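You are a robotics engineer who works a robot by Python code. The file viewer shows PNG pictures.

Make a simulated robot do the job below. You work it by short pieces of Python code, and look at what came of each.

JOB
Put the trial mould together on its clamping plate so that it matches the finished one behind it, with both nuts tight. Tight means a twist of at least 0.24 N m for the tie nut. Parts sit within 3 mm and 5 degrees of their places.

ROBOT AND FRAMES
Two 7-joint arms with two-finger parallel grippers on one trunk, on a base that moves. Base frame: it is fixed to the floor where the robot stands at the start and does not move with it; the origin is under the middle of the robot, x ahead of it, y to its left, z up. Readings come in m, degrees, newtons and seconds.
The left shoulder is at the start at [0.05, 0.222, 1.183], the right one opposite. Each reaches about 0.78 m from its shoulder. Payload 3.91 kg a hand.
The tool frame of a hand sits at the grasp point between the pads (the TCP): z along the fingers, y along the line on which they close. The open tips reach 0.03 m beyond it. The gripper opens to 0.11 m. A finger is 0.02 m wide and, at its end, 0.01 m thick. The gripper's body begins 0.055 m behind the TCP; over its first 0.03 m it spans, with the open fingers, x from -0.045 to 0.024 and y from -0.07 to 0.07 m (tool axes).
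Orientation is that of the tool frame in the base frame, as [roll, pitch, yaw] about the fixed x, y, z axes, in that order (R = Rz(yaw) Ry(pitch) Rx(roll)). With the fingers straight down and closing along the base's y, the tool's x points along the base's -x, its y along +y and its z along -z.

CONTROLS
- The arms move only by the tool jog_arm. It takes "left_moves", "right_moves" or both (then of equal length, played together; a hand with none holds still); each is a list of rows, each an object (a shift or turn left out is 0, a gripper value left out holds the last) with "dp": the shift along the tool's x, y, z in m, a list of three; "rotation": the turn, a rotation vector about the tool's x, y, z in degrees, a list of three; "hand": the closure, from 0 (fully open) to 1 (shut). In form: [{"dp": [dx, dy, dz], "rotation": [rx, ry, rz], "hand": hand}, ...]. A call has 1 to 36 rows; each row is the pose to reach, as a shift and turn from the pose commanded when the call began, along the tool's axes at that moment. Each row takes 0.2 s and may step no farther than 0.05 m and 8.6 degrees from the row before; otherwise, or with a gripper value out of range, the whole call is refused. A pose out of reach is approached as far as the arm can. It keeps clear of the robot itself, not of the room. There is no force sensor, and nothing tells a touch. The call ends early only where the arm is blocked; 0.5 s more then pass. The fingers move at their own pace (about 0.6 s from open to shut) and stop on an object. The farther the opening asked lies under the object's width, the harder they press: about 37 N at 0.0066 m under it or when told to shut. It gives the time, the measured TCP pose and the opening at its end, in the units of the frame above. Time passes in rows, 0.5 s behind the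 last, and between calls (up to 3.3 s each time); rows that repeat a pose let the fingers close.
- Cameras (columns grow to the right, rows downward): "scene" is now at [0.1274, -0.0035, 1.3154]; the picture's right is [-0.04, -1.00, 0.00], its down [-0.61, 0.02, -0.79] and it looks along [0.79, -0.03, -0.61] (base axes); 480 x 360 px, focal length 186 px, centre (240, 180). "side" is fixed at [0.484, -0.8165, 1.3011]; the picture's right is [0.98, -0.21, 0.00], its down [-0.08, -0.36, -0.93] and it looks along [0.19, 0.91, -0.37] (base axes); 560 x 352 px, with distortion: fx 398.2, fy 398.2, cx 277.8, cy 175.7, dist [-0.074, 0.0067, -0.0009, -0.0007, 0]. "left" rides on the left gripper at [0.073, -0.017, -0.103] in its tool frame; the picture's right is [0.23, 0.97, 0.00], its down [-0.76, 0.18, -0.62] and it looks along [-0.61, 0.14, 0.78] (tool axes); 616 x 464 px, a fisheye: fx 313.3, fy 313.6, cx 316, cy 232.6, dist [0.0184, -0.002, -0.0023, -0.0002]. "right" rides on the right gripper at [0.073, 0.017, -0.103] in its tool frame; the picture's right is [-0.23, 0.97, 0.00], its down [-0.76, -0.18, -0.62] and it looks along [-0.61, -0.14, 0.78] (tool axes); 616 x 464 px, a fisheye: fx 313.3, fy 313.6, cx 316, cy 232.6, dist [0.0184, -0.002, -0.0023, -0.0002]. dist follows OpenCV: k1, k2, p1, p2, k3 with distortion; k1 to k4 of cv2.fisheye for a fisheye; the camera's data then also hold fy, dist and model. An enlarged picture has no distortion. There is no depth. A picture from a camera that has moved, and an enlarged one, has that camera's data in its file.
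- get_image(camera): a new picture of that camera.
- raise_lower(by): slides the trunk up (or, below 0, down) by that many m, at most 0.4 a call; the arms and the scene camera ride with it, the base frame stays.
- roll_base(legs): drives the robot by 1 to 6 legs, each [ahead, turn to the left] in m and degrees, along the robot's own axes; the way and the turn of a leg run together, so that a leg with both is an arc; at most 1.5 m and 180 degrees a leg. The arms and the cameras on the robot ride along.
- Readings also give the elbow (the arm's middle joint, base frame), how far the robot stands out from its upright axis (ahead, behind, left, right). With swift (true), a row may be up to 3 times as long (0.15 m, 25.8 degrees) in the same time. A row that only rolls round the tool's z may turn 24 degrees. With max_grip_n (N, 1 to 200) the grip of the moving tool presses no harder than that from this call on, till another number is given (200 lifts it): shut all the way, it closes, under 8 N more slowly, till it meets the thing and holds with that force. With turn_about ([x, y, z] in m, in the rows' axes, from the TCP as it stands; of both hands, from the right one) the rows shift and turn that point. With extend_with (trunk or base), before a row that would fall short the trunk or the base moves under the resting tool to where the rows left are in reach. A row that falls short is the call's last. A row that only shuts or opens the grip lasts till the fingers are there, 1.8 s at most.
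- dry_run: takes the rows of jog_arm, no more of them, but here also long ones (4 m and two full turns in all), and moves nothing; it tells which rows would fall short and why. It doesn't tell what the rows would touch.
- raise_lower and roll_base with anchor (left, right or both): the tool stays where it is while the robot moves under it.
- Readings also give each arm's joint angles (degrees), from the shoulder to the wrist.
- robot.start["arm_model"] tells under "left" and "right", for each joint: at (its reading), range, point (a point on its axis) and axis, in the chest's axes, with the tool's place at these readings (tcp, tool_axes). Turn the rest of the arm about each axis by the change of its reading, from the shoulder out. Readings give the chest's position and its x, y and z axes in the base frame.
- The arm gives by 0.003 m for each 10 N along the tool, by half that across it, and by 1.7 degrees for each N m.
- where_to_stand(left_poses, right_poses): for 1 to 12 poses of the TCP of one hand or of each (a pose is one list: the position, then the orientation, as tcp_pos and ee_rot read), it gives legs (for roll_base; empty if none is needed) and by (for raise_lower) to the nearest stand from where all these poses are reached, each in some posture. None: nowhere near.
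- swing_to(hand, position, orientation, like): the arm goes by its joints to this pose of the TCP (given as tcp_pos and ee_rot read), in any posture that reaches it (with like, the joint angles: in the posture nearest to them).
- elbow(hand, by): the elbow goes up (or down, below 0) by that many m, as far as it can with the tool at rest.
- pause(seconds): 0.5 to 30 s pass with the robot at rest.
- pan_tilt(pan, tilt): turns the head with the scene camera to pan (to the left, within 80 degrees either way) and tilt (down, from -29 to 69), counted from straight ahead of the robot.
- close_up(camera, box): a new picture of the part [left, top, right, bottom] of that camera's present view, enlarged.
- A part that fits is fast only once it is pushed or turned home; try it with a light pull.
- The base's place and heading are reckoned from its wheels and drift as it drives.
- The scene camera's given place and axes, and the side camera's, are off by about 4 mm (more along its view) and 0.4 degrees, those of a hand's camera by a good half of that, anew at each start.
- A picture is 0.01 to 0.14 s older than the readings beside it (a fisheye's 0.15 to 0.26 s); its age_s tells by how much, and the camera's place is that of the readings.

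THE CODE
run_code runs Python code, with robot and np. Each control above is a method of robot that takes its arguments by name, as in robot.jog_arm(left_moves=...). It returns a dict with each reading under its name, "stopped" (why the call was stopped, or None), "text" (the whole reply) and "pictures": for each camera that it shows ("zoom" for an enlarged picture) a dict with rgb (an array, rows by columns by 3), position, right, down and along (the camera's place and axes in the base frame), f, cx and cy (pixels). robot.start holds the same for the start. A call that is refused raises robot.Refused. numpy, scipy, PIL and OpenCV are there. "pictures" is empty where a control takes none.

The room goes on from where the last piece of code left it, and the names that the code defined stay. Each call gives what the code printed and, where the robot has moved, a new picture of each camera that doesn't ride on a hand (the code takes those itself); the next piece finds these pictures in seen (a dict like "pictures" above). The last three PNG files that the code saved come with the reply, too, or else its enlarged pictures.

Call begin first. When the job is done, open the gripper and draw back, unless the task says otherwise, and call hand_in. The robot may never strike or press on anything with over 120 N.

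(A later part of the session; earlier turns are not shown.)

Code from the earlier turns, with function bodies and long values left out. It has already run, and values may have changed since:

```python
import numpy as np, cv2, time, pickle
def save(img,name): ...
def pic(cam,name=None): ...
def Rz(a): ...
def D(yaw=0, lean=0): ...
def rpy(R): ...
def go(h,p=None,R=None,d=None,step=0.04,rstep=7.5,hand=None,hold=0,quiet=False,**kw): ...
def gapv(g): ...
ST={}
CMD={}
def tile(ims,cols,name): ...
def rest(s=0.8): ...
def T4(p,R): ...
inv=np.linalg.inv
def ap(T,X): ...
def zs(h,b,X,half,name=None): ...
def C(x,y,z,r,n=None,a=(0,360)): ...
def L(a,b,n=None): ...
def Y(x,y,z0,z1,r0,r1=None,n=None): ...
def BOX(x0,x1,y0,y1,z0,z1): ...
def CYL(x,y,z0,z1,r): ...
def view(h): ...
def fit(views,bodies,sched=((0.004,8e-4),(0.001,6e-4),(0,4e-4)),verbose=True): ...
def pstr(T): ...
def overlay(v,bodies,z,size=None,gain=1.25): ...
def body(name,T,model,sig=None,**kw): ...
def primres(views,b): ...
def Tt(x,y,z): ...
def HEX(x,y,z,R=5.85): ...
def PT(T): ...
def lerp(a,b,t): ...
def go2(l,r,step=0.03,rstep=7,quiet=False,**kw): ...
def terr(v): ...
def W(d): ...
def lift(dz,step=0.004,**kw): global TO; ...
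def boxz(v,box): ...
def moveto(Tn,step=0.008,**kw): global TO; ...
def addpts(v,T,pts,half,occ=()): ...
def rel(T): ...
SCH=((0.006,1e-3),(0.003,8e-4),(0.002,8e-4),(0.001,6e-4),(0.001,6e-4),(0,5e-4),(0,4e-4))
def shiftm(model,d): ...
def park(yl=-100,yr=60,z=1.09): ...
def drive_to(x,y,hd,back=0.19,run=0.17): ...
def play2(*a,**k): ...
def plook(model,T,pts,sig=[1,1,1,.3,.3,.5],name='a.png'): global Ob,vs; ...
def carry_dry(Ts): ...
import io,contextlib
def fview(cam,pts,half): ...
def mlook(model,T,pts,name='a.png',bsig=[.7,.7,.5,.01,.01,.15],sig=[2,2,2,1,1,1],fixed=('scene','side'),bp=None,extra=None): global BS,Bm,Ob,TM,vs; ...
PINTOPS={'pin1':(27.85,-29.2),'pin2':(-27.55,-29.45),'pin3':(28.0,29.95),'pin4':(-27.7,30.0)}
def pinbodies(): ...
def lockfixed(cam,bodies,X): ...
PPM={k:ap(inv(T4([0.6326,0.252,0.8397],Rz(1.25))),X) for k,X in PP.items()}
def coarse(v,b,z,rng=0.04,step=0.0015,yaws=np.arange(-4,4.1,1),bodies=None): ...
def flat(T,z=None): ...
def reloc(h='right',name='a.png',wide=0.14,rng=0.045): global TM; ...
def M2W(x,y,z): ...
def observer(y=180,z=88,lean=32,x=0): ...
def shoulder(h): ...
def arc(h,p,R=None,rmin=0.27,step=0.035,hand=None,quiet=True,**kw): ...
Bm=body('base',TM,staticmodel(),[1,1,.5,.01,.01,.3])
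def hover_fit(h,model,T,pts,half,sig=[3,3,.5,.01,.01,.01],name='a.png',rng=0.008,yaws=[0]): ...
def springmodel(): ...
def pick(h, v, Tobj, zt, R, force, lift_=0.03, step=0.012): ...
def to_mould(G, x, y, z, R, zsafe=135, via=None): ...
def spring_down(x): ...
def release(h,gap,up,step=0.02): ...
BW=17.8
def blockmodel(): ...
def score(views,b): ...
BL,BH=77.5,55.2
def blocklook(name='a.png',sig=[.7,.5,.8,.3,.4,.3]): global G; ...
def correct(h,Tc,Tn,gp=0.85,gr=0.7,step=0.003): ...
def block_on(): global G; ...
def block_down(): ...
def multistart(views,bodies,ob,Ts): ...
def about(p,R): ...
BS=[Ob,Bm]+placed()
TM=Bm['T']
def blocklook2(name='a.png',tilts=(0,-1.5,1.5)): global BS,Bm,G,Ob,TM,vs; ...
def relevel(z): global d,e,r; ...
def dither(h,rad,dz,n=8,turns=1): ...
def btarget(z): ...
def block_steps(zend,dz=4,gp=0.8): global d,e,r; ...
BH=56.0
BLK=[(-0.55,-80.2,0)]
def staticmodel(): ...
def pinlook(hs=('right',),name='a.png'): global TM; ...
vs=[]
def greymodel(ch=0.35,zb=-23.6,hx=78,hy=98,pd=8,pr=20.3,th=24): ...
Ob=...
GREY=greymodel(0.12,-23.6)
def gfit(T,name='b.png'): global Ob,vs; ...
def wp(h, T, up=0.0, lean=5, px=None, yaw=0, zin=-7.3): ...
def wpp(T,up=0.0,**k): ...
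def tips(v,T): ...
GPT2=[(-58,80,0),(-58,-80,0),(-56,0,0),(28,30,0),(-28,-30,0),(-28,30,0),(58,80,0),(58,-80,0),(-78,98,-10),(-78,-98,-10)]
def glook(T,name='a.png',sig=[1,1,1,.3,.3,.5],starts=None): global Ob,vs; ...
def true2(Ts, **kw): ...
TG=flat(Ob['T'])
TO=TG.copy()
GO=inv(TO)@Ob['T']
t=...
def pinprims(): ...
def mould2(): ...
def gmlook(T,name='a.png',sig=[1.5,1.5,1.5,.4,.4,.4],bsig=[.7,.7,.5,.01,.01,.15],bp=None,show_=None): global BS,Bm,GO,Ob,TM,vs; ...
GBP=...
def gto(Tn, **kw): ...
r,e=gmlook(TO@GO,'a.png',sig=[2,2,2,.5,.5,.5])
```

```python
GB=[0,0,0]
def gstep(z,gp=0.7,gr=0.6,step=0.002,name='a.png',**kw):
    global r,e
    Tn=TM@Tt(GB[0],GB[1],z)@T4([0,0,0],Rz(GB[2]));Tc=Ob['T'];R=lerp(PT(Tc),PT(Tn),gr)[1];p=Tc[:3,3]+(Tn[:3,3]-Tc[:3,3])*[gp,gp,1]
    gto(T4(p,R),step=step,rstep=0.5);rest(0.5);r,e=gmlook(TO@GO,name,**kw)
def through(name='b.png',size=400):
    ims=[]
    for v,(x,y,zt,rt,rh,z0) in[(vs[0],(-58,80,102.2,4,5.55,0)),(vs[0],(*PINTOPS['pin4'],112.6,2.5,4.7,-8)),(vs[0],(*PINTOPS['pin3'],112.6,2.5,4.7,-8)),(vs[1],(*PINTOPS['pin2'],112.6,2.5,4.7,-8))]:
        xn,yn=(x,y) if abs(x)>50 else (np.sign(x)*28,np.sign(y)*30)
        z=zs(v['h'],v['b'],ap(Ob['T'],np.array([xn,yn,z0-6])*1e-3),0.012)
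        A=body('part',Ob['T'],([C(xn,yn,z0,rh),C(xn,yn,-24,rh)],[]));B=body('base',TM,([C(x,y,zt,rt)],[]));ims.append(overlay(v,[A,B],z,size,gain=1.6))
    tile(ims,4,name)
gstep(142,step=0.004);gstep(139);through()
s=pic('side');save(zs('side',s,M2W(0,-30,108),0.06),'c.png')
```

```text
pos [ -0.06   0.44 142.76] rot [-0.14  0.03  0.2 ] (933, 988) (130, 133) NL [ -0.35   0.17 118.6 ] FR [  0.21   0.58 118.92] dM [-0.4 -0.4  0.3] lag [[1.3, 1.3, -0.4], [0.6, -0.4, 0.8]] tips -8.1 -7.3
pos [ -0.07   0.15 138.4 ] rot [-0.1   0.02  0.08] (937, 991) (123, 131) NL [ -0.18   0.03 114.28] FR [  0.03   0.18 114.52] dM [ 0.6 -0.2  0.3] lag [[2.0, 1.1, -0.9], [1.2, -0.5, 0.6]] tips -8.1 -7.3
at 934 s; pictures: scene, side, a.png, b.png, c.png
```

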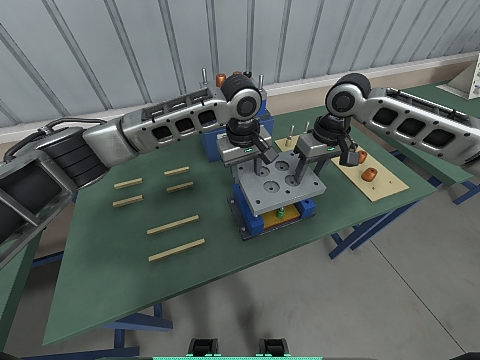

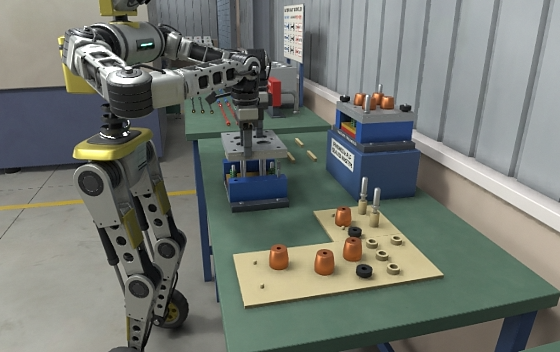

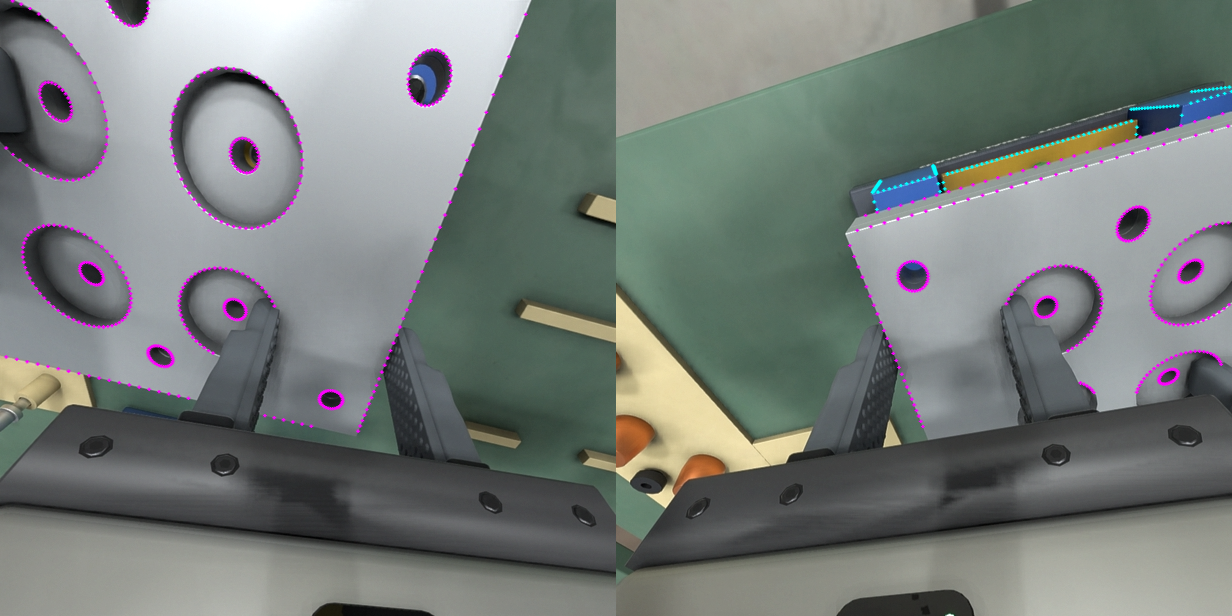

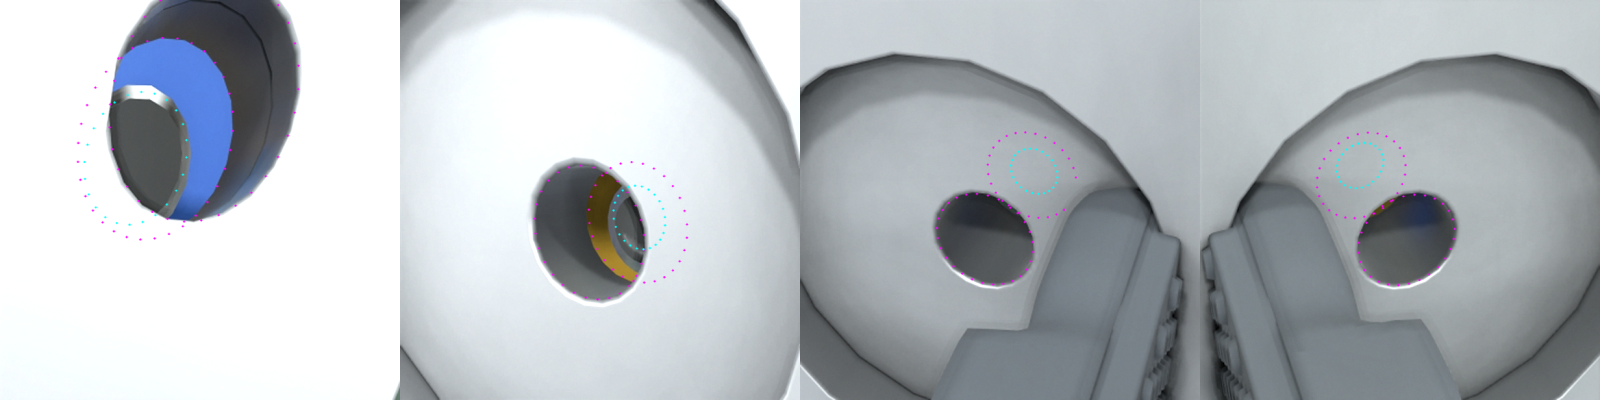

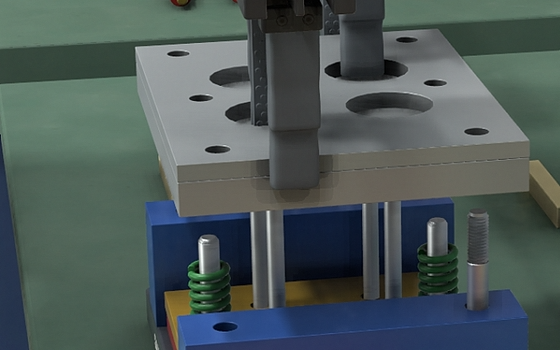

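```python
def gsteps(zend,dz=3,gp=0.5,lim=2.2):
    while r[2,3]*1e3>zend+1.0:
        z=max(zend,r[2,3]*1e3-dz);gstep(z,gp=gp)
        if max(terr(vs[0])[0][2]+1.0,terr(vs[1])[0][2]-0.2)>lim: print('catching');return False
    return True
GB=[0.2,0.1,0]
ok=gsteps(128.5);print(ok);through()
```

```text
pos [  0.17  -0.33 135.36] rot [ 0.05  0.01 -0.17] (930, 990) (126, 132) NL [  0.4   -0.13 111.45] FR [ -0.08  -0.48 111.27] dM [-0.   0.4  0. ] lag [[2.3, 1.0, -0.8], [1.0, -0.5, 0.5]] tips -8.1 -7.3
pos [  0.57  -0.42 132.28] rot [-0.03  0.06 -0.04] (931, 988) (123, 130) NL [  0.6   -0.39 108.31] FR [  0.49  -0.48 108.26] dM [ 0.1  0.2 -0.2] lag [[2.8, 0.9, -1.1], [1.5, -0.6, 0.4]] tips -8.1 -7.2
pos [ -0.92   0.38 129.48] rot [ 0.15 -0.31 -0.19] (917, 981) (118, 127) NL [ -0.52   0.64 105.36] FR [ -1.05   0.25 105.59] dM [ 0.5 -0.3  0.1] lag [[2.0, 1.1, -0.4], [0.3, -0.3, 0.2]] tips -8.1 -7.3
True
at 939 s; pictures: scene, side, a.png, b.png
```

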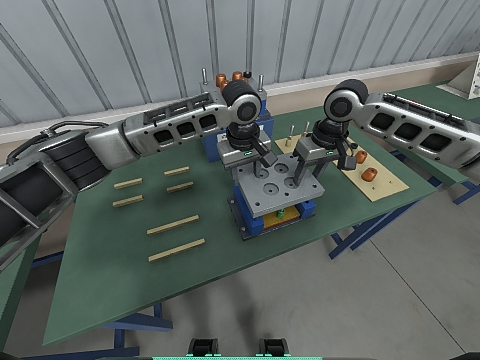

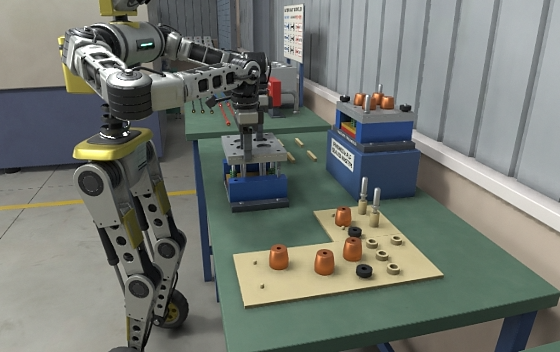

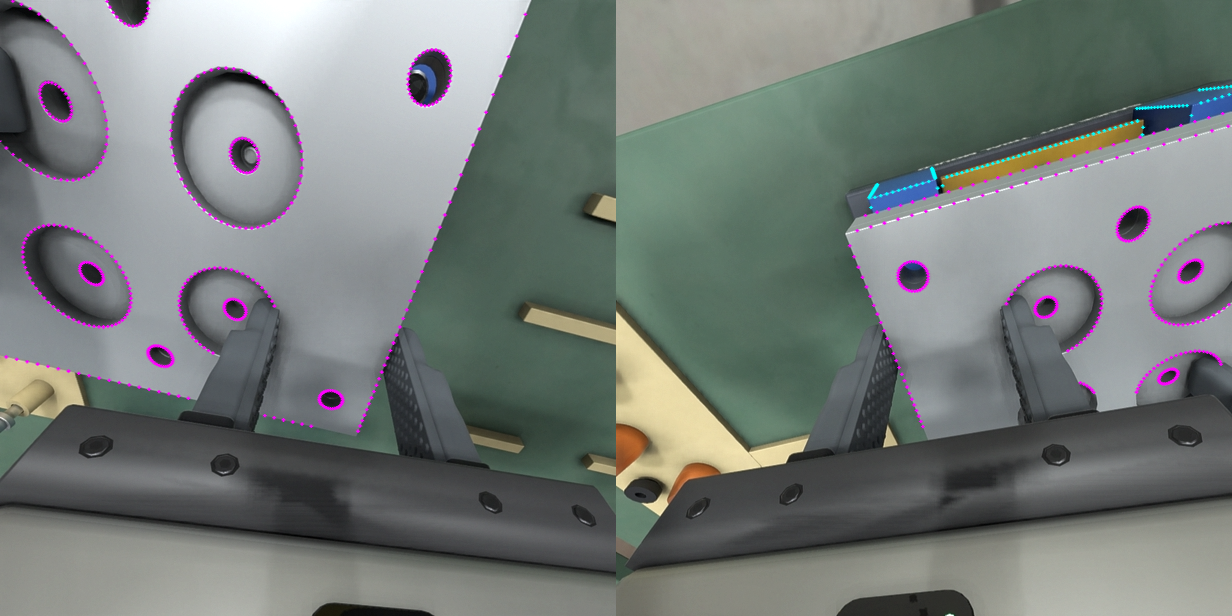

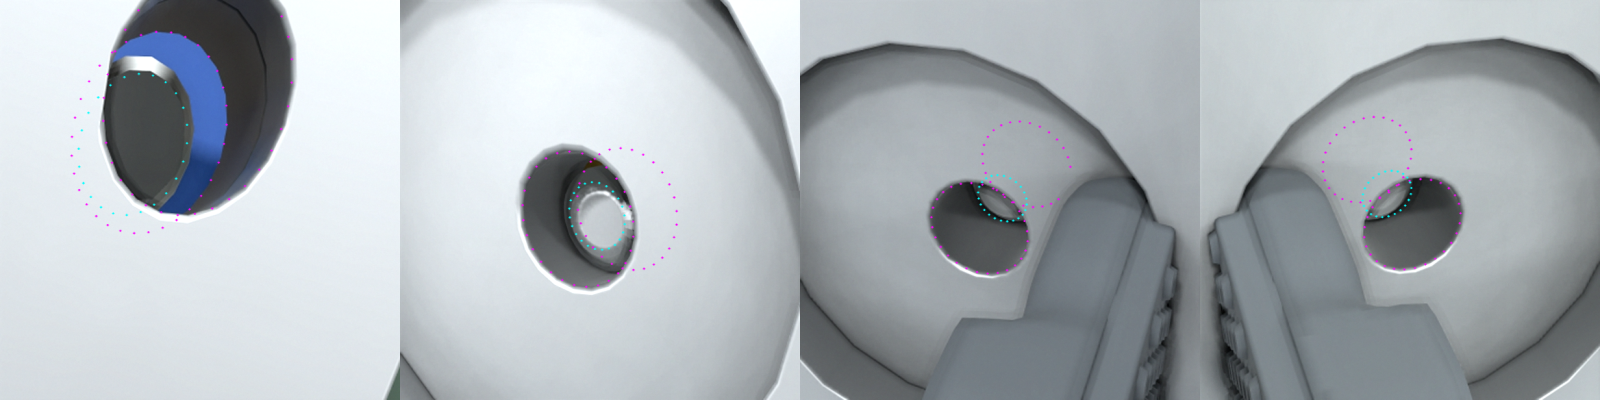

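```python
GB=[0.1,0.1,0]
gstep(127.5,gp=0.7)
ok=gsteps(117,dz=3);print(ok)
if ok: ok=gsteps(105,dz=4);print(ok)
through()
```

```text
pos [  0.15  -0.19 127.17] rot [-0.03 -0.19  0.19] (938, 991) (120, 128) NL [ -0.04  -0.39 102.95] FR [  0.49  -0.01 103.4 ] dM [ 0.1 -0.2  0.1] lag [[2.0, 0.7, -0.7], [1.2, -1.0, 0.1]] tips -8.1 -7.3
pos [  0.28   0.39 125.21] rot [-0.08 -0.25  0.02] (925, 988) (119, 128) NL [  0.36   0.33 100.85] FR [  0.42   0.37 101.58] dM [ 0.1  0.  -0. ] lag [[2.4, 1.2, 0.3], [1.4, -0.5, 1.2]] tips -8.1 -7.3
pos [  0.35   0.51 120.85] rot [-0.15 -0.05 -0.09] (932, 989) (122, 126) NL [ 0.49  0.53 96.59] FR [ 0.25  0.36 97.11] dM [0.1 0.1 0.1] lag [[2.8, 1.5, -1.2], [1.5, 0.0, 0.0]] tips -8.1 -7.3
pos [ -0.25  -0.36 119.07] rot [-0.06 -0.11  0.03] (812, 858) (198, 238) NL [-0.25 -0.42 94.88] FR [-0.16 -0.35 95.26] dM [ 0.1 -0.2 -0.3] lag [[2.4, 0.7, -0.2], [1.2, -0.8, 1.0]] tips -8.1 -7.2
pos [ -0.35  -0.13 117.58] rot [ 0.14 -0.15 -0.1 ] (803, 856) (187, 237) NL [-0.15  0.03 93.63] FR [-0.42 -0.17 93.54] dM [-0.1  0.1 -0.1] lag [[2.1, 0.7, 0.5], [0.6, -0.8, 1.3]] tips -8.1 -7.1
True
pos [  0.42   0.45 113.52] rot [ 0.09 -0.01  0.06] (796, 849) (186, 233) NL [ 0.35  0.43 89.63] FR [ 0.51  0.55 89.41] dM [ 0.1  0.1 -0.2] lag [[2.6, 1.3, 0.2], [1.4, -0.2, 0.8]] tips -8.1 -7.2
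pos [ -0.16   0.48 109.03] rot [-0.12  0.04  0.17] (808, 864) (187, 220) NL [-0.41  0.26 84.9 ] FR [ 0.05  0.6  85.15] dM [-0.   0.   0.2] lag [[2.1, 1.6, -0.3], [1.2, 0.0, 0.8]] tips -8.0 -7.2
pos [  0.33  -0.04 104.74] rot [-0.01  0.02  0.01] (799, 846) (177, 217) NL [ 0.31 -0.05 80.75] FR [ 0.33 -0.03 80.74] dM [-0.1  0.2  0.2] lag [[2.4, 1.5, -0.4], [1.4, -0.1, 0.7]] tips -8.1 -7.2
True
at 952 s; pictures: scene, side, a.png, b.png
```

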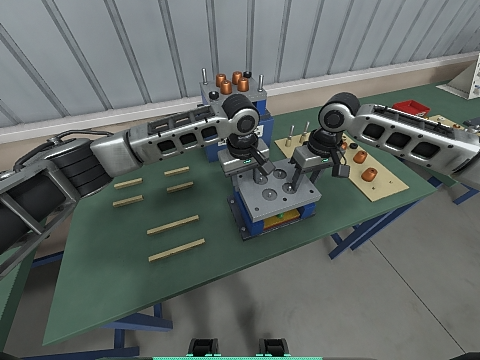

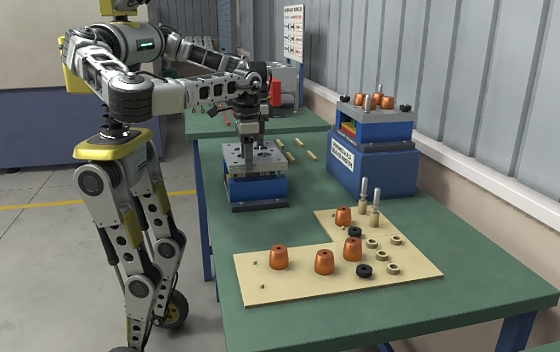

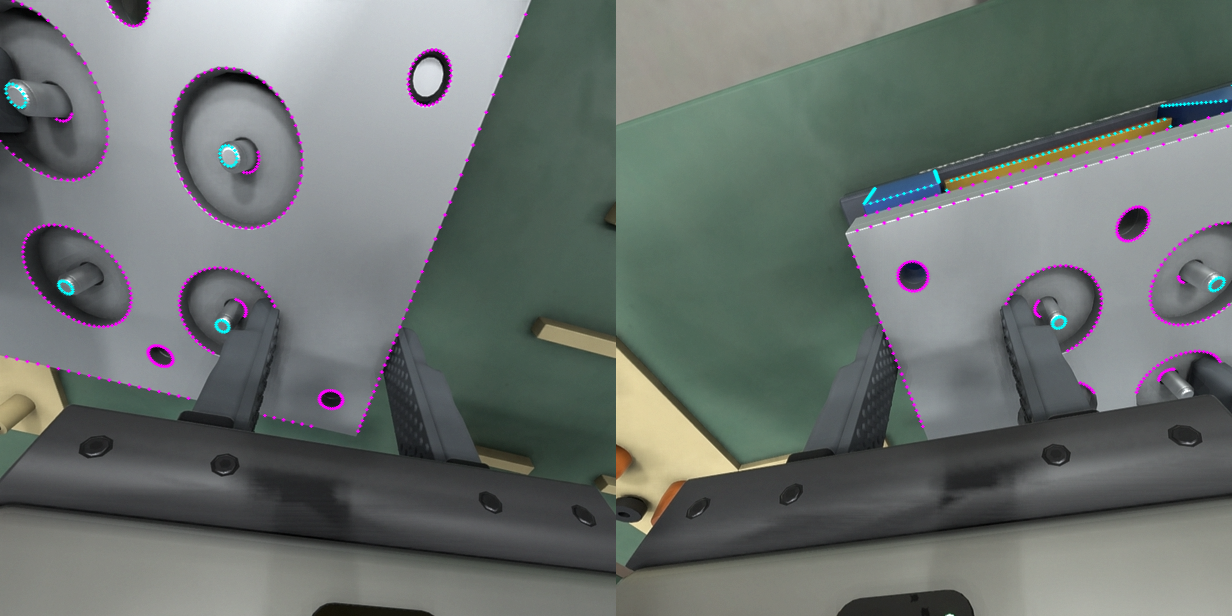

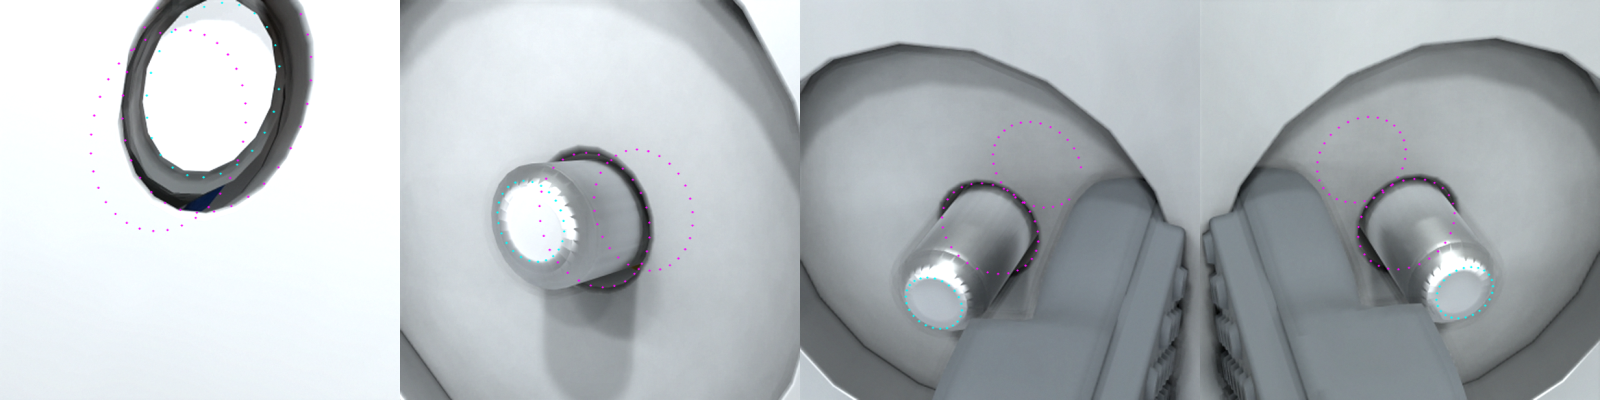

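```python
GB=[0.05,0.05,0]
ok=gsteps(96,dz=2.5,gp=0.4);print(ok)
```

```text
pos [  0.53   0.21 102.86] rot [ 0.08  0.03 -0.  ] (776, 834) (180, 217) NL [ 0.53  0.24 79.  ] FR [ 0.51  0.23 78.72] dM [ 0.1 -0.2  0.1] lag [[2.9, 1.4, 0.5], [1.9, -0.2, 1.2]] tips -8.0 -7.2
pos [ -0.47  -0.14 100.5 ] rot [0.1  0.11 0.04] (811, 863) (250, 287) NL [-0.57 -0.14 76.75] FR [-0.46 -0.06 76.25] dM [ 0.   0.2 -0.3] lag [[2.1, 1.4, 0.4], [1.2, -0.3, 1.2]] tips -8.0 -7.1
pos [-0.39 -0.29 97.66] rot [-0.07  0.18  0.09] (766, 820) (254, 287) NL [-0.59 -0.4  73.74] FR [-0.35 -0.23 73.58] dM [-0.5 -0.2 -0.3] lag [[1.4, 1.1, -0.4], [0.7, -0.7, 0.8]] tips -8.0 -7.1
pos [ 0.44  0.03 96.16] rot [0.13 0.13 0.1 ] (732, 786) (245, 287) NL [ 0.25 -0.02 72.47] FR [ 0.53  0.18 71.85] dM [-0.   0.1 -0.5] lag [[1.9, 1.3, -0.6], [1.4, -0.5, 0.2]] tips -8.0 -7.2
True
at 958 s; pictures: scene, side, a.png
```

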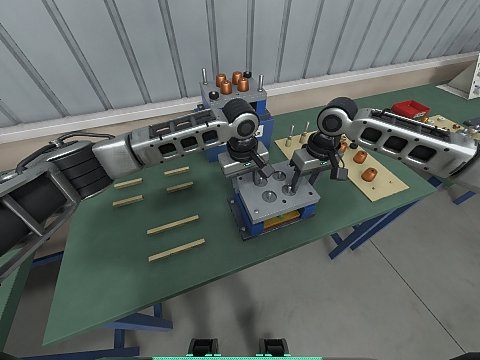

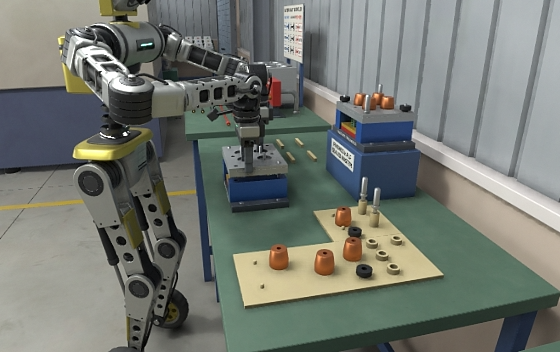

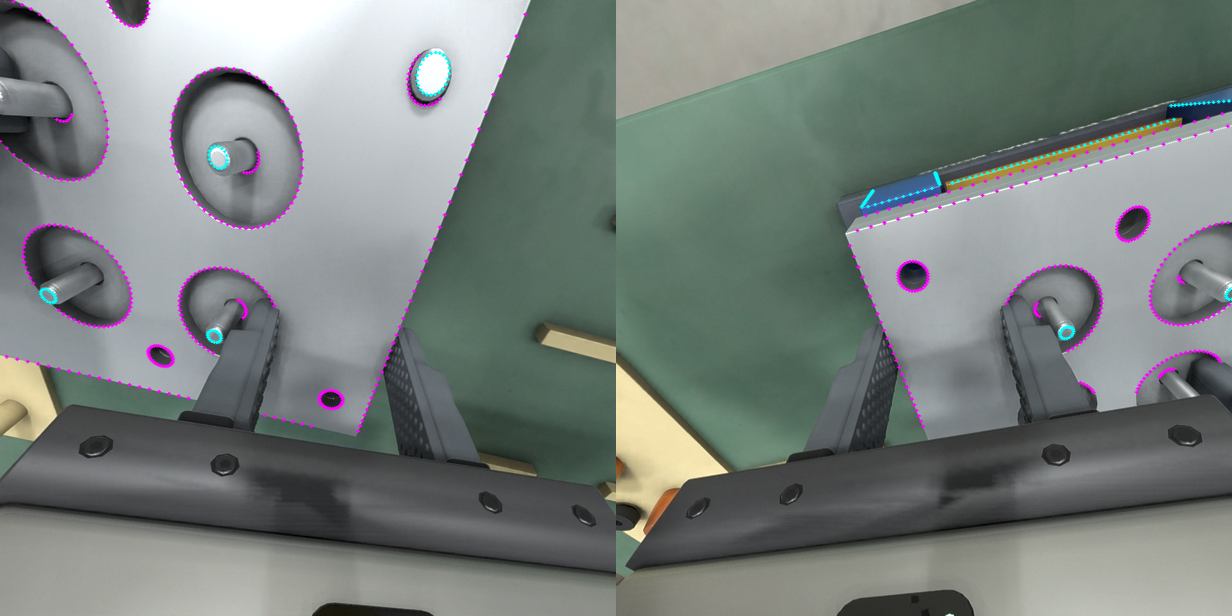

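```python
ok=gsteps(80.5,dz=3,gp=0.4);print(ok);through()
```

```text
pos [-0.6  -0.13 93.07] rot [-0.19 -0.14  0.04] (817, 875) (243, 287) NL [-0.6  -0.25 68.66] FR [-0.48 -0.16 69.48] dM [0.5 0.5 0.4] lag [[1.5, 1.7, -0.6], [1.0, -0.2, 0.8]] tips -8.1 -7.1
pos [-0.49  0.48 90.16] rot [ 0.   -0.14 -0.03] (800, 865) (243, 287) NL [-0.39  0.51 66.02] FR [-0.48  0.45 66.3 ] dM [-0.2 -0.8 -0. ] lag [[1.1, 1.4, -0.3], [0.6, -0.5, 0.7]] tips -8.0 -7.2
pos [ 0.26  0.07 86.88] rot [ 0.08 -0.16 -0.11] (780, 847) (252, 287) NL [ 0.48  0.21 62.83] FR [ 0.17 -0.01 62.93] dM [0.1 0.1 0.1] lag [[1.8, 1.3, -0.4], [1.1, -0.5, 0.3]] tips -8.0 -7.2
pos [ 0.16  0.22 83.24] rot [-0.18  0.04 -0.03] (793, 854) (233, 273) NL [ 0.18  0.17 59.02] FR [ 0.1   0.11 59.45] dM [-0.2  0.2  0.1] lag [[1.7, 1.7, -1.2], [1.0, -0.1, 0.1]] tips -7.9 -7.2
pos [ 0.48 -0.01 81.46] rot [-0.04 -0.    0.  ] (772, 843) (228, 274) NL [ 0.47 -0.03 57.4 ] FR [ 0.48 -0.02 57.52] dM [-0.1 -0.1 -0.2] lag [[1.9, 1.4, -0.4], [1.3, -0.4, 0.8]] tips -8.0 -7.2
True
at 966 s; pictures: scene, side, a.png, b.png
```

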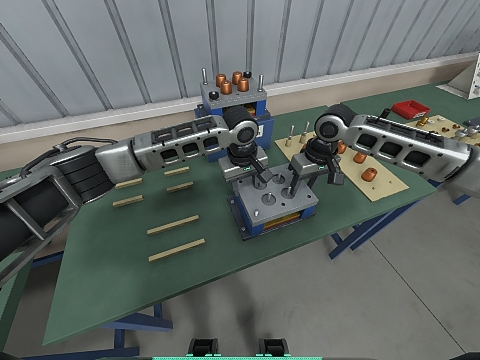

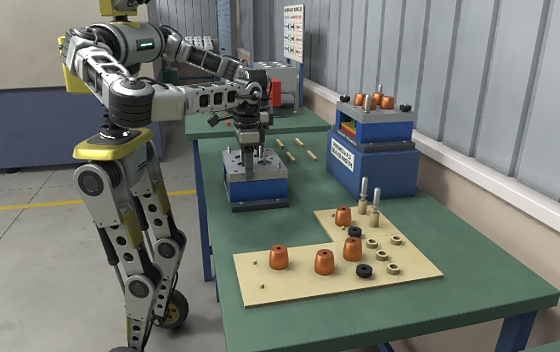

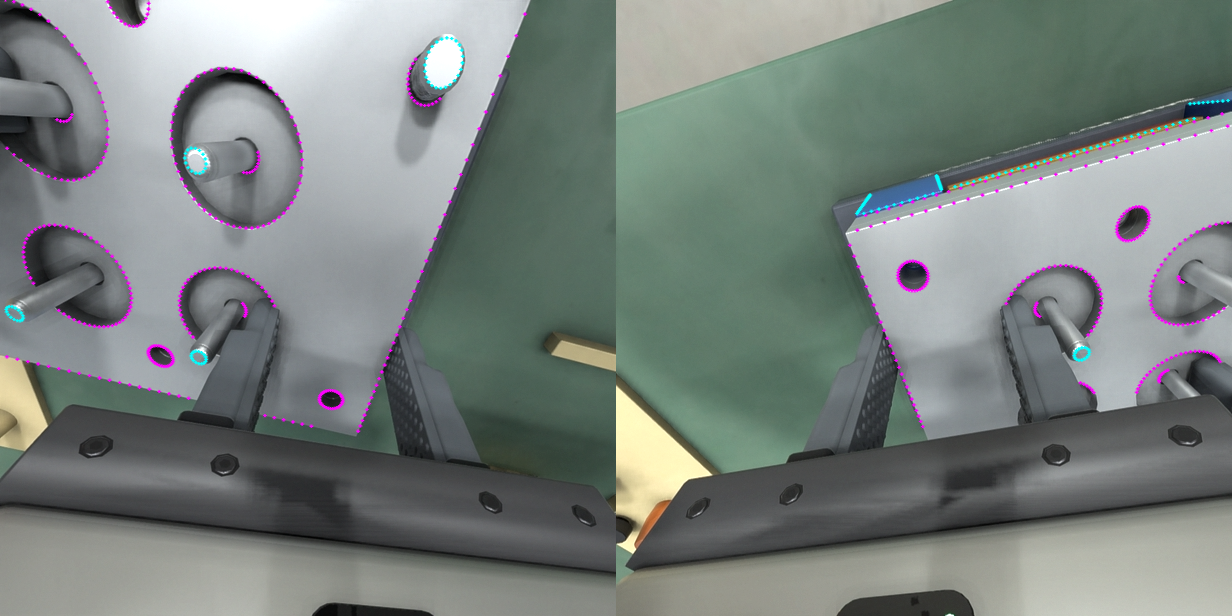

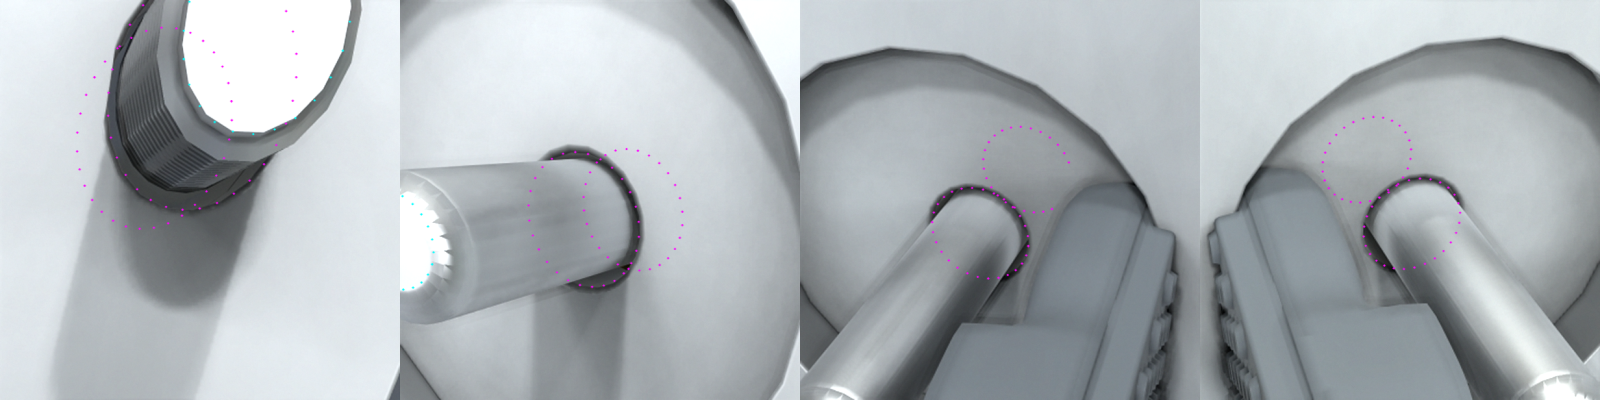

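```python
lift(-0.0045,step=0.0012,quiet=True);rest(0.6)
r,e=gmlook(TM@Tt(0.3,0,80),None)
if abs(r[2,3]*1e3-80)<0.7:
    play2([CMD['left']]*3,[CMD['right']]*3,hl=gapv(0.053),hr=gapv(0.053));rest(0.6)
    r,e=gmlook(Ob['T'],'a.png');print([tips(v,Ob['T']) for v in vs],ST['left_finger_gap'],ST['right_finger_gap']);through()
```

```text
pos [ 0.34 -0.42 80.07] rot [ 0.12 -0.16 -0.11] (796, 852) (255, 277) NL [ 0.56 -0.26 56.07] FR [ 0.26 -0.48 56.07] dM [-0.1 -0.   0.1] lag [[1.8, 0.9, 3.1], [1.1, -0.8, 3.7]] tips -8.0 -7.2
pos [ 0.26 -0.38 80.07] rot [ 0.14 -0.13 -0.19] (778, 843) (217, 252) NL [ 0.58 -0.13 56.13] FR [ 0.04 -0.52 56.01] dM [-0.  -0.2 -0.3] lag [[0.1, -0.8, 2.2], [1.8, 0.5, 2.8]] tips -8.0 -7.3
[[[26.6, 98.0, -13.3], [26.7, 45.3, -8.0]], [[-26.6, -46.2, -7.3], [-27.0, -98.7, -11.8]]] 0.053 0.0527
at 971 s; pictures: scene, side, a.png, b.png
```

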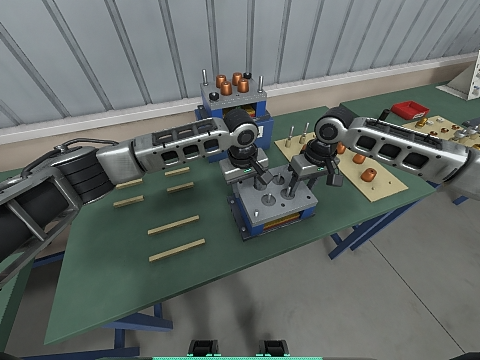

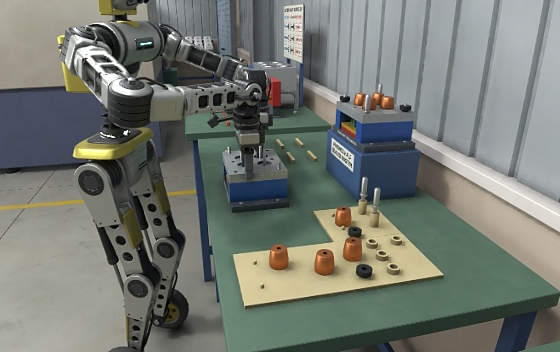

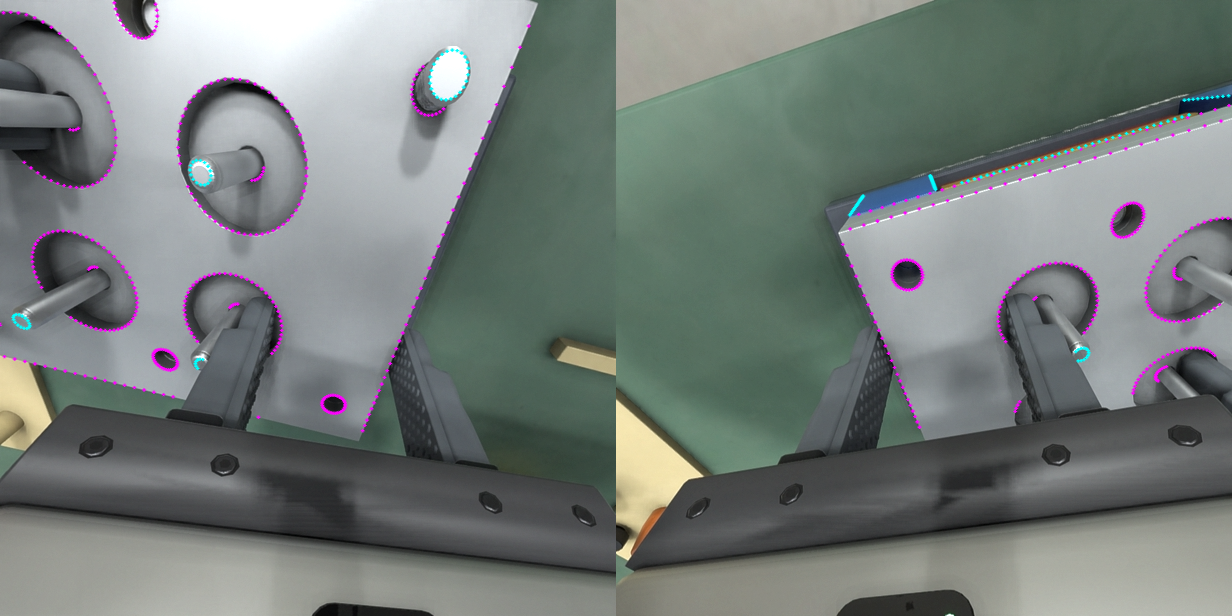

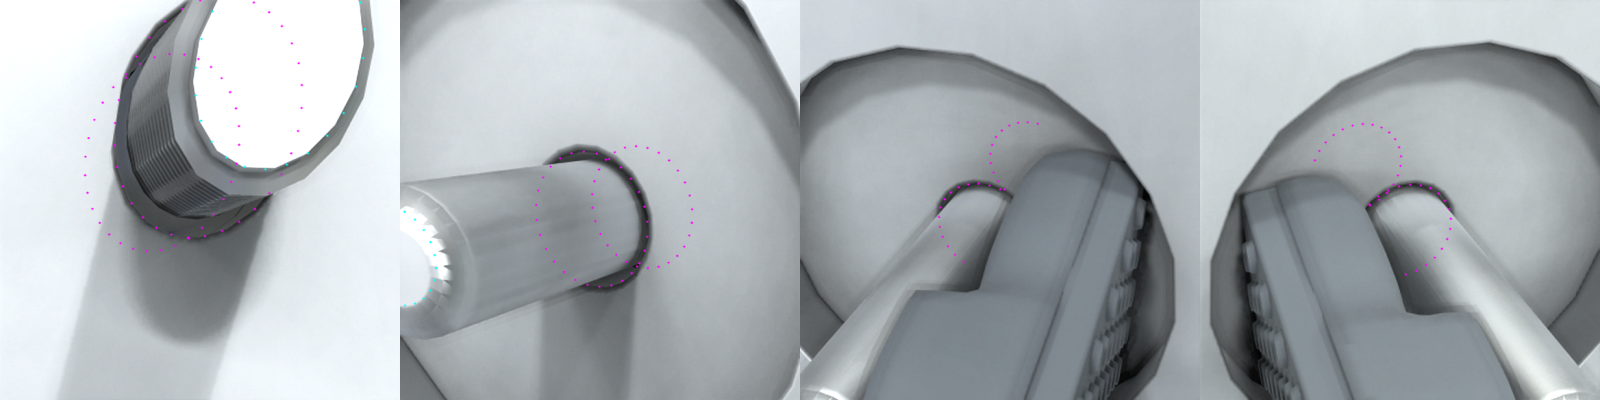

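```python
def both(dy,dz,step):
    return go2((CMD['left'][0]+TM[:3,:3]@[0,dy,dz],CMD['left'][1]),(CMD['right'][0]+TM[:3,:3]@[0,-dy,dz],CMD['right'][1]),step=step,quiet=True)
both(0.0016,0.002,0.001);both(0.001,0.012,0.004);both(0.006,0.04,0.012);both(0.02,0.04,0.02);rest(0.7)
TO=Ob['T'].copy()
r,e=gmlook(TM@Tt(0.3,-0.3,80),'a.png',sig=[1,1,1,.3,.3,.3])
s=pic('side');save(zs('side',s,M2W(0,-98,50),0.09),'b.png')
s=pic('scene');save(zs('scene',s,M2W(-40,0,50),0.11),'c.png')
```

```text
pos [ 0.28 -0.29 79.92] rot [-0.09  0.05 -0.24] (995, 1120) (322, 411) NL [ 0.6  -0.08 55.83] FR [-0.08 -0.57 56.  ] dM [-0.4 -0.   0.2] lag [[2.5, 2.1, -0.3], [-0.3, -0.1, 1.5]] tips 83.6 84.8
at 978 s; pictures: scene, side, a.png, b.png, c.png
```

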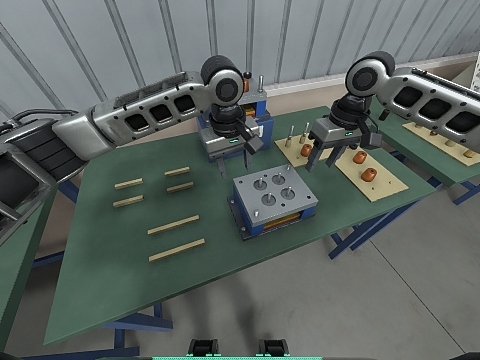

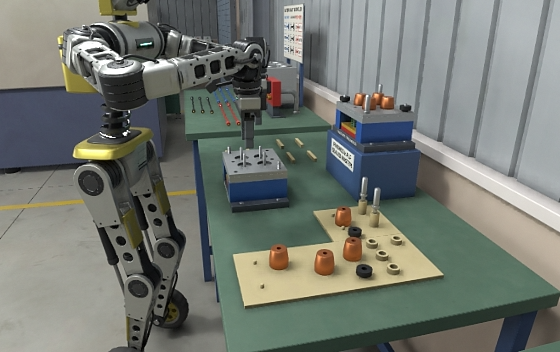

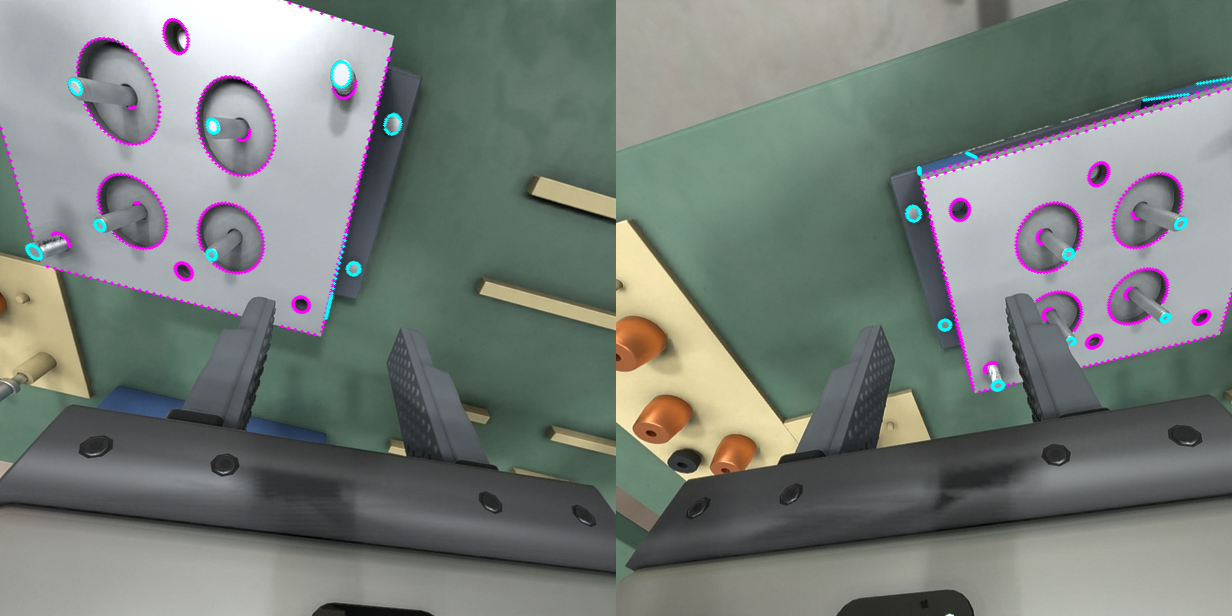

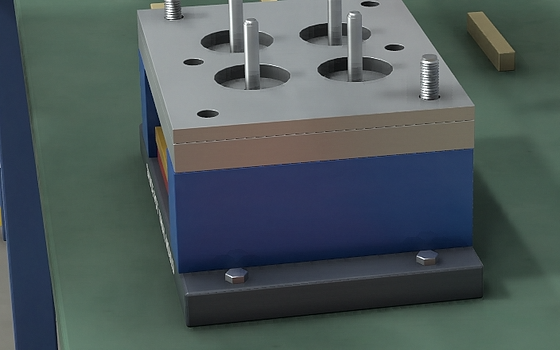

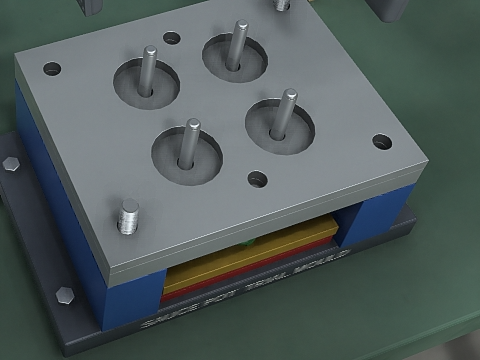

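```python
GREL=T4([0.28e-3,-0.3e-3,0.080],Rz(-0.22))
def xform(m,T):
    P=[];S=[]
    for p in m[0]:
        if p[0]=='circ': P.append((p[0],ap(T,p[1]))+p[2:])
        elif p[0]=='line': P.append((p[0],ap(T,p[1]),ap(T,p[2]),p[3]))
    return P,shiftm(([],m[1]),T[:3,3])[1]
def staticmodel():
    g=xform(GREY,GREL);P=list(g[0]);S=list(g[1])+[BOX(-78,78,-120,120,-20,0),BOX(-78,78,-98,98,0,56)]
    for s in(1,-1):
        P+=[C(s*58,-s*80,102.2,3.85)]+HEX(50,s*111.05,3.65,5.9)+HEX(-50,s*111.05,3.65,5.9);S+=[CYL(s*58,-s*80,0,101,5)]
        P+=[L((-75,s*98,0),(75,s*98,0))]
    for n,(x,y) in PINTOPS.items(): S.append(CYL(x,y,72,112,4.2))
    return P,S
PLACED=[]
BP=[(58,80,80),(-58,-80,80),(-58,80,90),(58,-80,90),(56,0,80),(-56,0,80)];RP=[(28,30,80),(-28,30,80),(28,-30,80),(-28,-30,80)]
s=pic('scene');save(zs('scene',s,M2W(350,-15,225),0.14),'b.png')
s=pic('side');save(zs('side',s,M2W(350,-15,225),0.10),'c.png')
p=CMD['left'][0];go('left',[p[0]-0.02,p[1]+0.06,1.09],TM[:3,:3]@D(-50),quiet=True)
park();q=ap(TM,[-0.305,-0.145,0]);drive_to(q[0],q[1],rpy(TM[:3,:3])[2]+15.6)
arc('right',M2W(15,0,215),TM[:3,:3]@D(0),hand=0);rest(0.7)
v=reloc('right','a.png');print(ap(inv(TM),[*ST['robot x, y, heading'][:2],0]))
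```

```text
{'robot x, y, heading': [0.0556, 0.5518, -19.8], 'chest position': [0.0563, 0.5537, 1.2326], 'trunk travel left (down, up)': [-0.474, 0.008], 'stands out': [0.419, 0.293, 0.533, 0.528], 'head pan, tilt': [0.1, 50.1], 'left_elbow': [0.4219, 0.9189, 1.2199], 'right_elbow': [0.1122, 0.0433, 1.2012]}
{'robot x, y, heading': [0.1409, 0.0634, 17.0], 'chest position': [0.14, 0.0612, 1.2317], 'trunk travel left (down, up)': [-0.474, 0.008], 'stands out': [0.419, 0.293, 0.533, 0.528], 'head pan, tilt': [0.1, 50.1], 'left_elbow': [0.2126, 0.572, 1.2228], 'right_elbow': [0.4923, -0.3137, 1.2028]}
{'robot x, y, heading': [0.2998, 0.1119, 17.2], 'chest position': [0.3005, 0.1109, 1.2309], 'trunk travel left (down, up)': [-0.474, 0.008], 'stands out': [0.42, 0.293, 0.533, 0.527], 'head pan, tilt': [0.1, 50.1], 'left_elbow': [0.3717, 0.6216, 1.2236], 'right_elbow': [0.6543, -0.2632, 1.2033]}
base pos [610.75 248.27 839.39] rot [-0.   -0.    1.35] (601, 684) moved [-4.  -0.5 -0.3]
[-0.3128 -0.1326 -0.8394]
at 1002 s; pictures: scene, side, b.png, c.png, a.png
```

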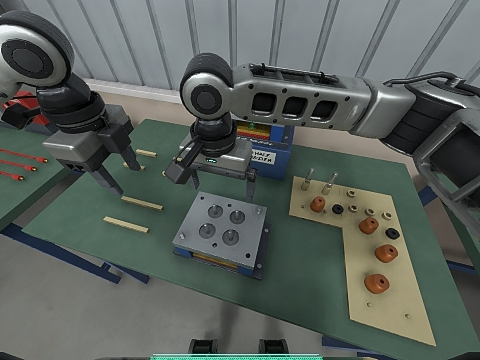

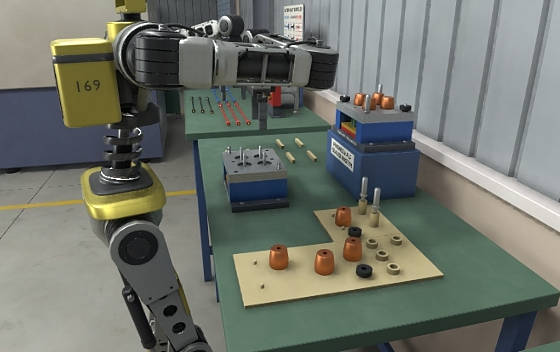

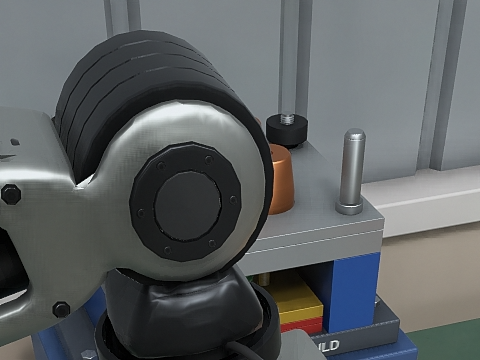

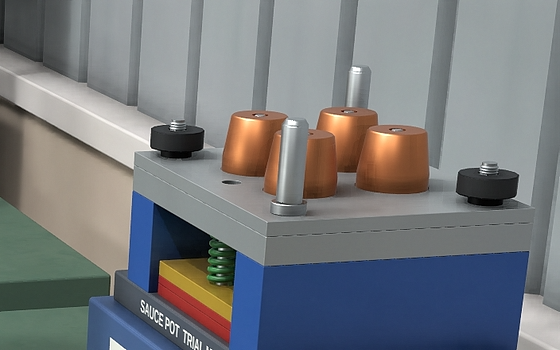

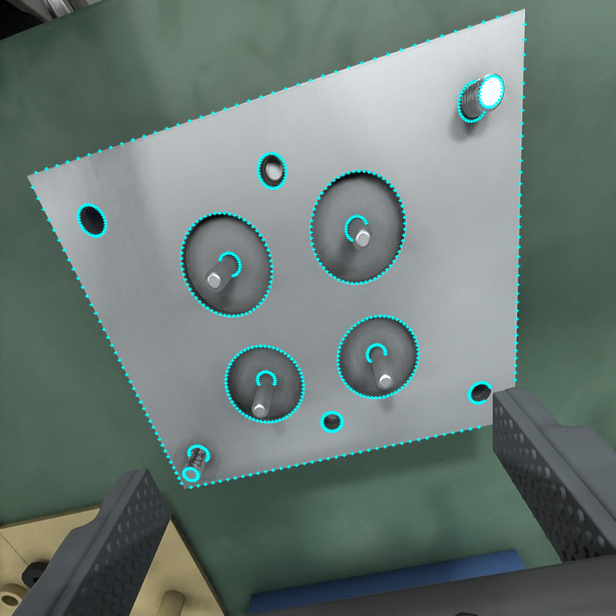

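```python
go('left',M2W(0,215,230),TM[:3,:3]@D(-90,30),hand=0,quiet=True);go('left',M2W(0,200,185),TM[:3,:3]@D(-90,40),quiet=True)
c=ap(TM,PPM['core4'])
arc('right',[c[0]+0.0,c[1],0.97],TM[:3,:3]@D(0),hand=gapv(0.06));rest(0.6)
def coremodel(H=42,rt=15,rb=20,hc=9):
    P=[C(0,0,H,4.65),C(0,0,H,rt-0.3),Y(0,0,hc+2,H-3,rb-(rb-rt)*2/(H-hc),rt+(rb-rt)*3/(H-hc),n=12),C(0,0,0,rb)]
    S=[CYL(0,0,0,hc,rb)]+[CYL(0,0,z,z+(H-hc)/6,rb-(rb-rt)*(z+(H-hc)/6-hc)/(H-hc)-0.2) for z in np.linspace(hc,H,7)[:-1]]
    return P,S
T=T4([c[0],c[1],0.826],TM[:3,:3])
v,b=hover_fit('right',coremodel(),T,[(0,0,25)],0.04,sig=[3,3,2,.01,.01,.01]);primres([v],b)
save(v['zs'][0],'b.png')
s=pic('side');z=zs('side',s,ap(TM,PPM['core1'])+[0.0,0,-0.02],0.04);save(z,'c.png')
```

```text
found pos [798.03   0.3  825.78] rot [-0.   -0.    1.35] (73, 140) moved [ 0.6  1.4 -0.2] hand err [ 1.4 -1.  -1.6]
0 circ [ 0.  0. 42.] 19 med -0.17 mad 0.21
1 circ [ 0.  0. 42.] 32 med -0.06 mad 0.20
2 cyl [0. 0.] 20 med 0.04 mad 0.15
3 circ [0. 0. 0.] 29 med 0.01 mad 0.05
at 1009 s; pictures: scene, side, a.png, b.png, c.png
```

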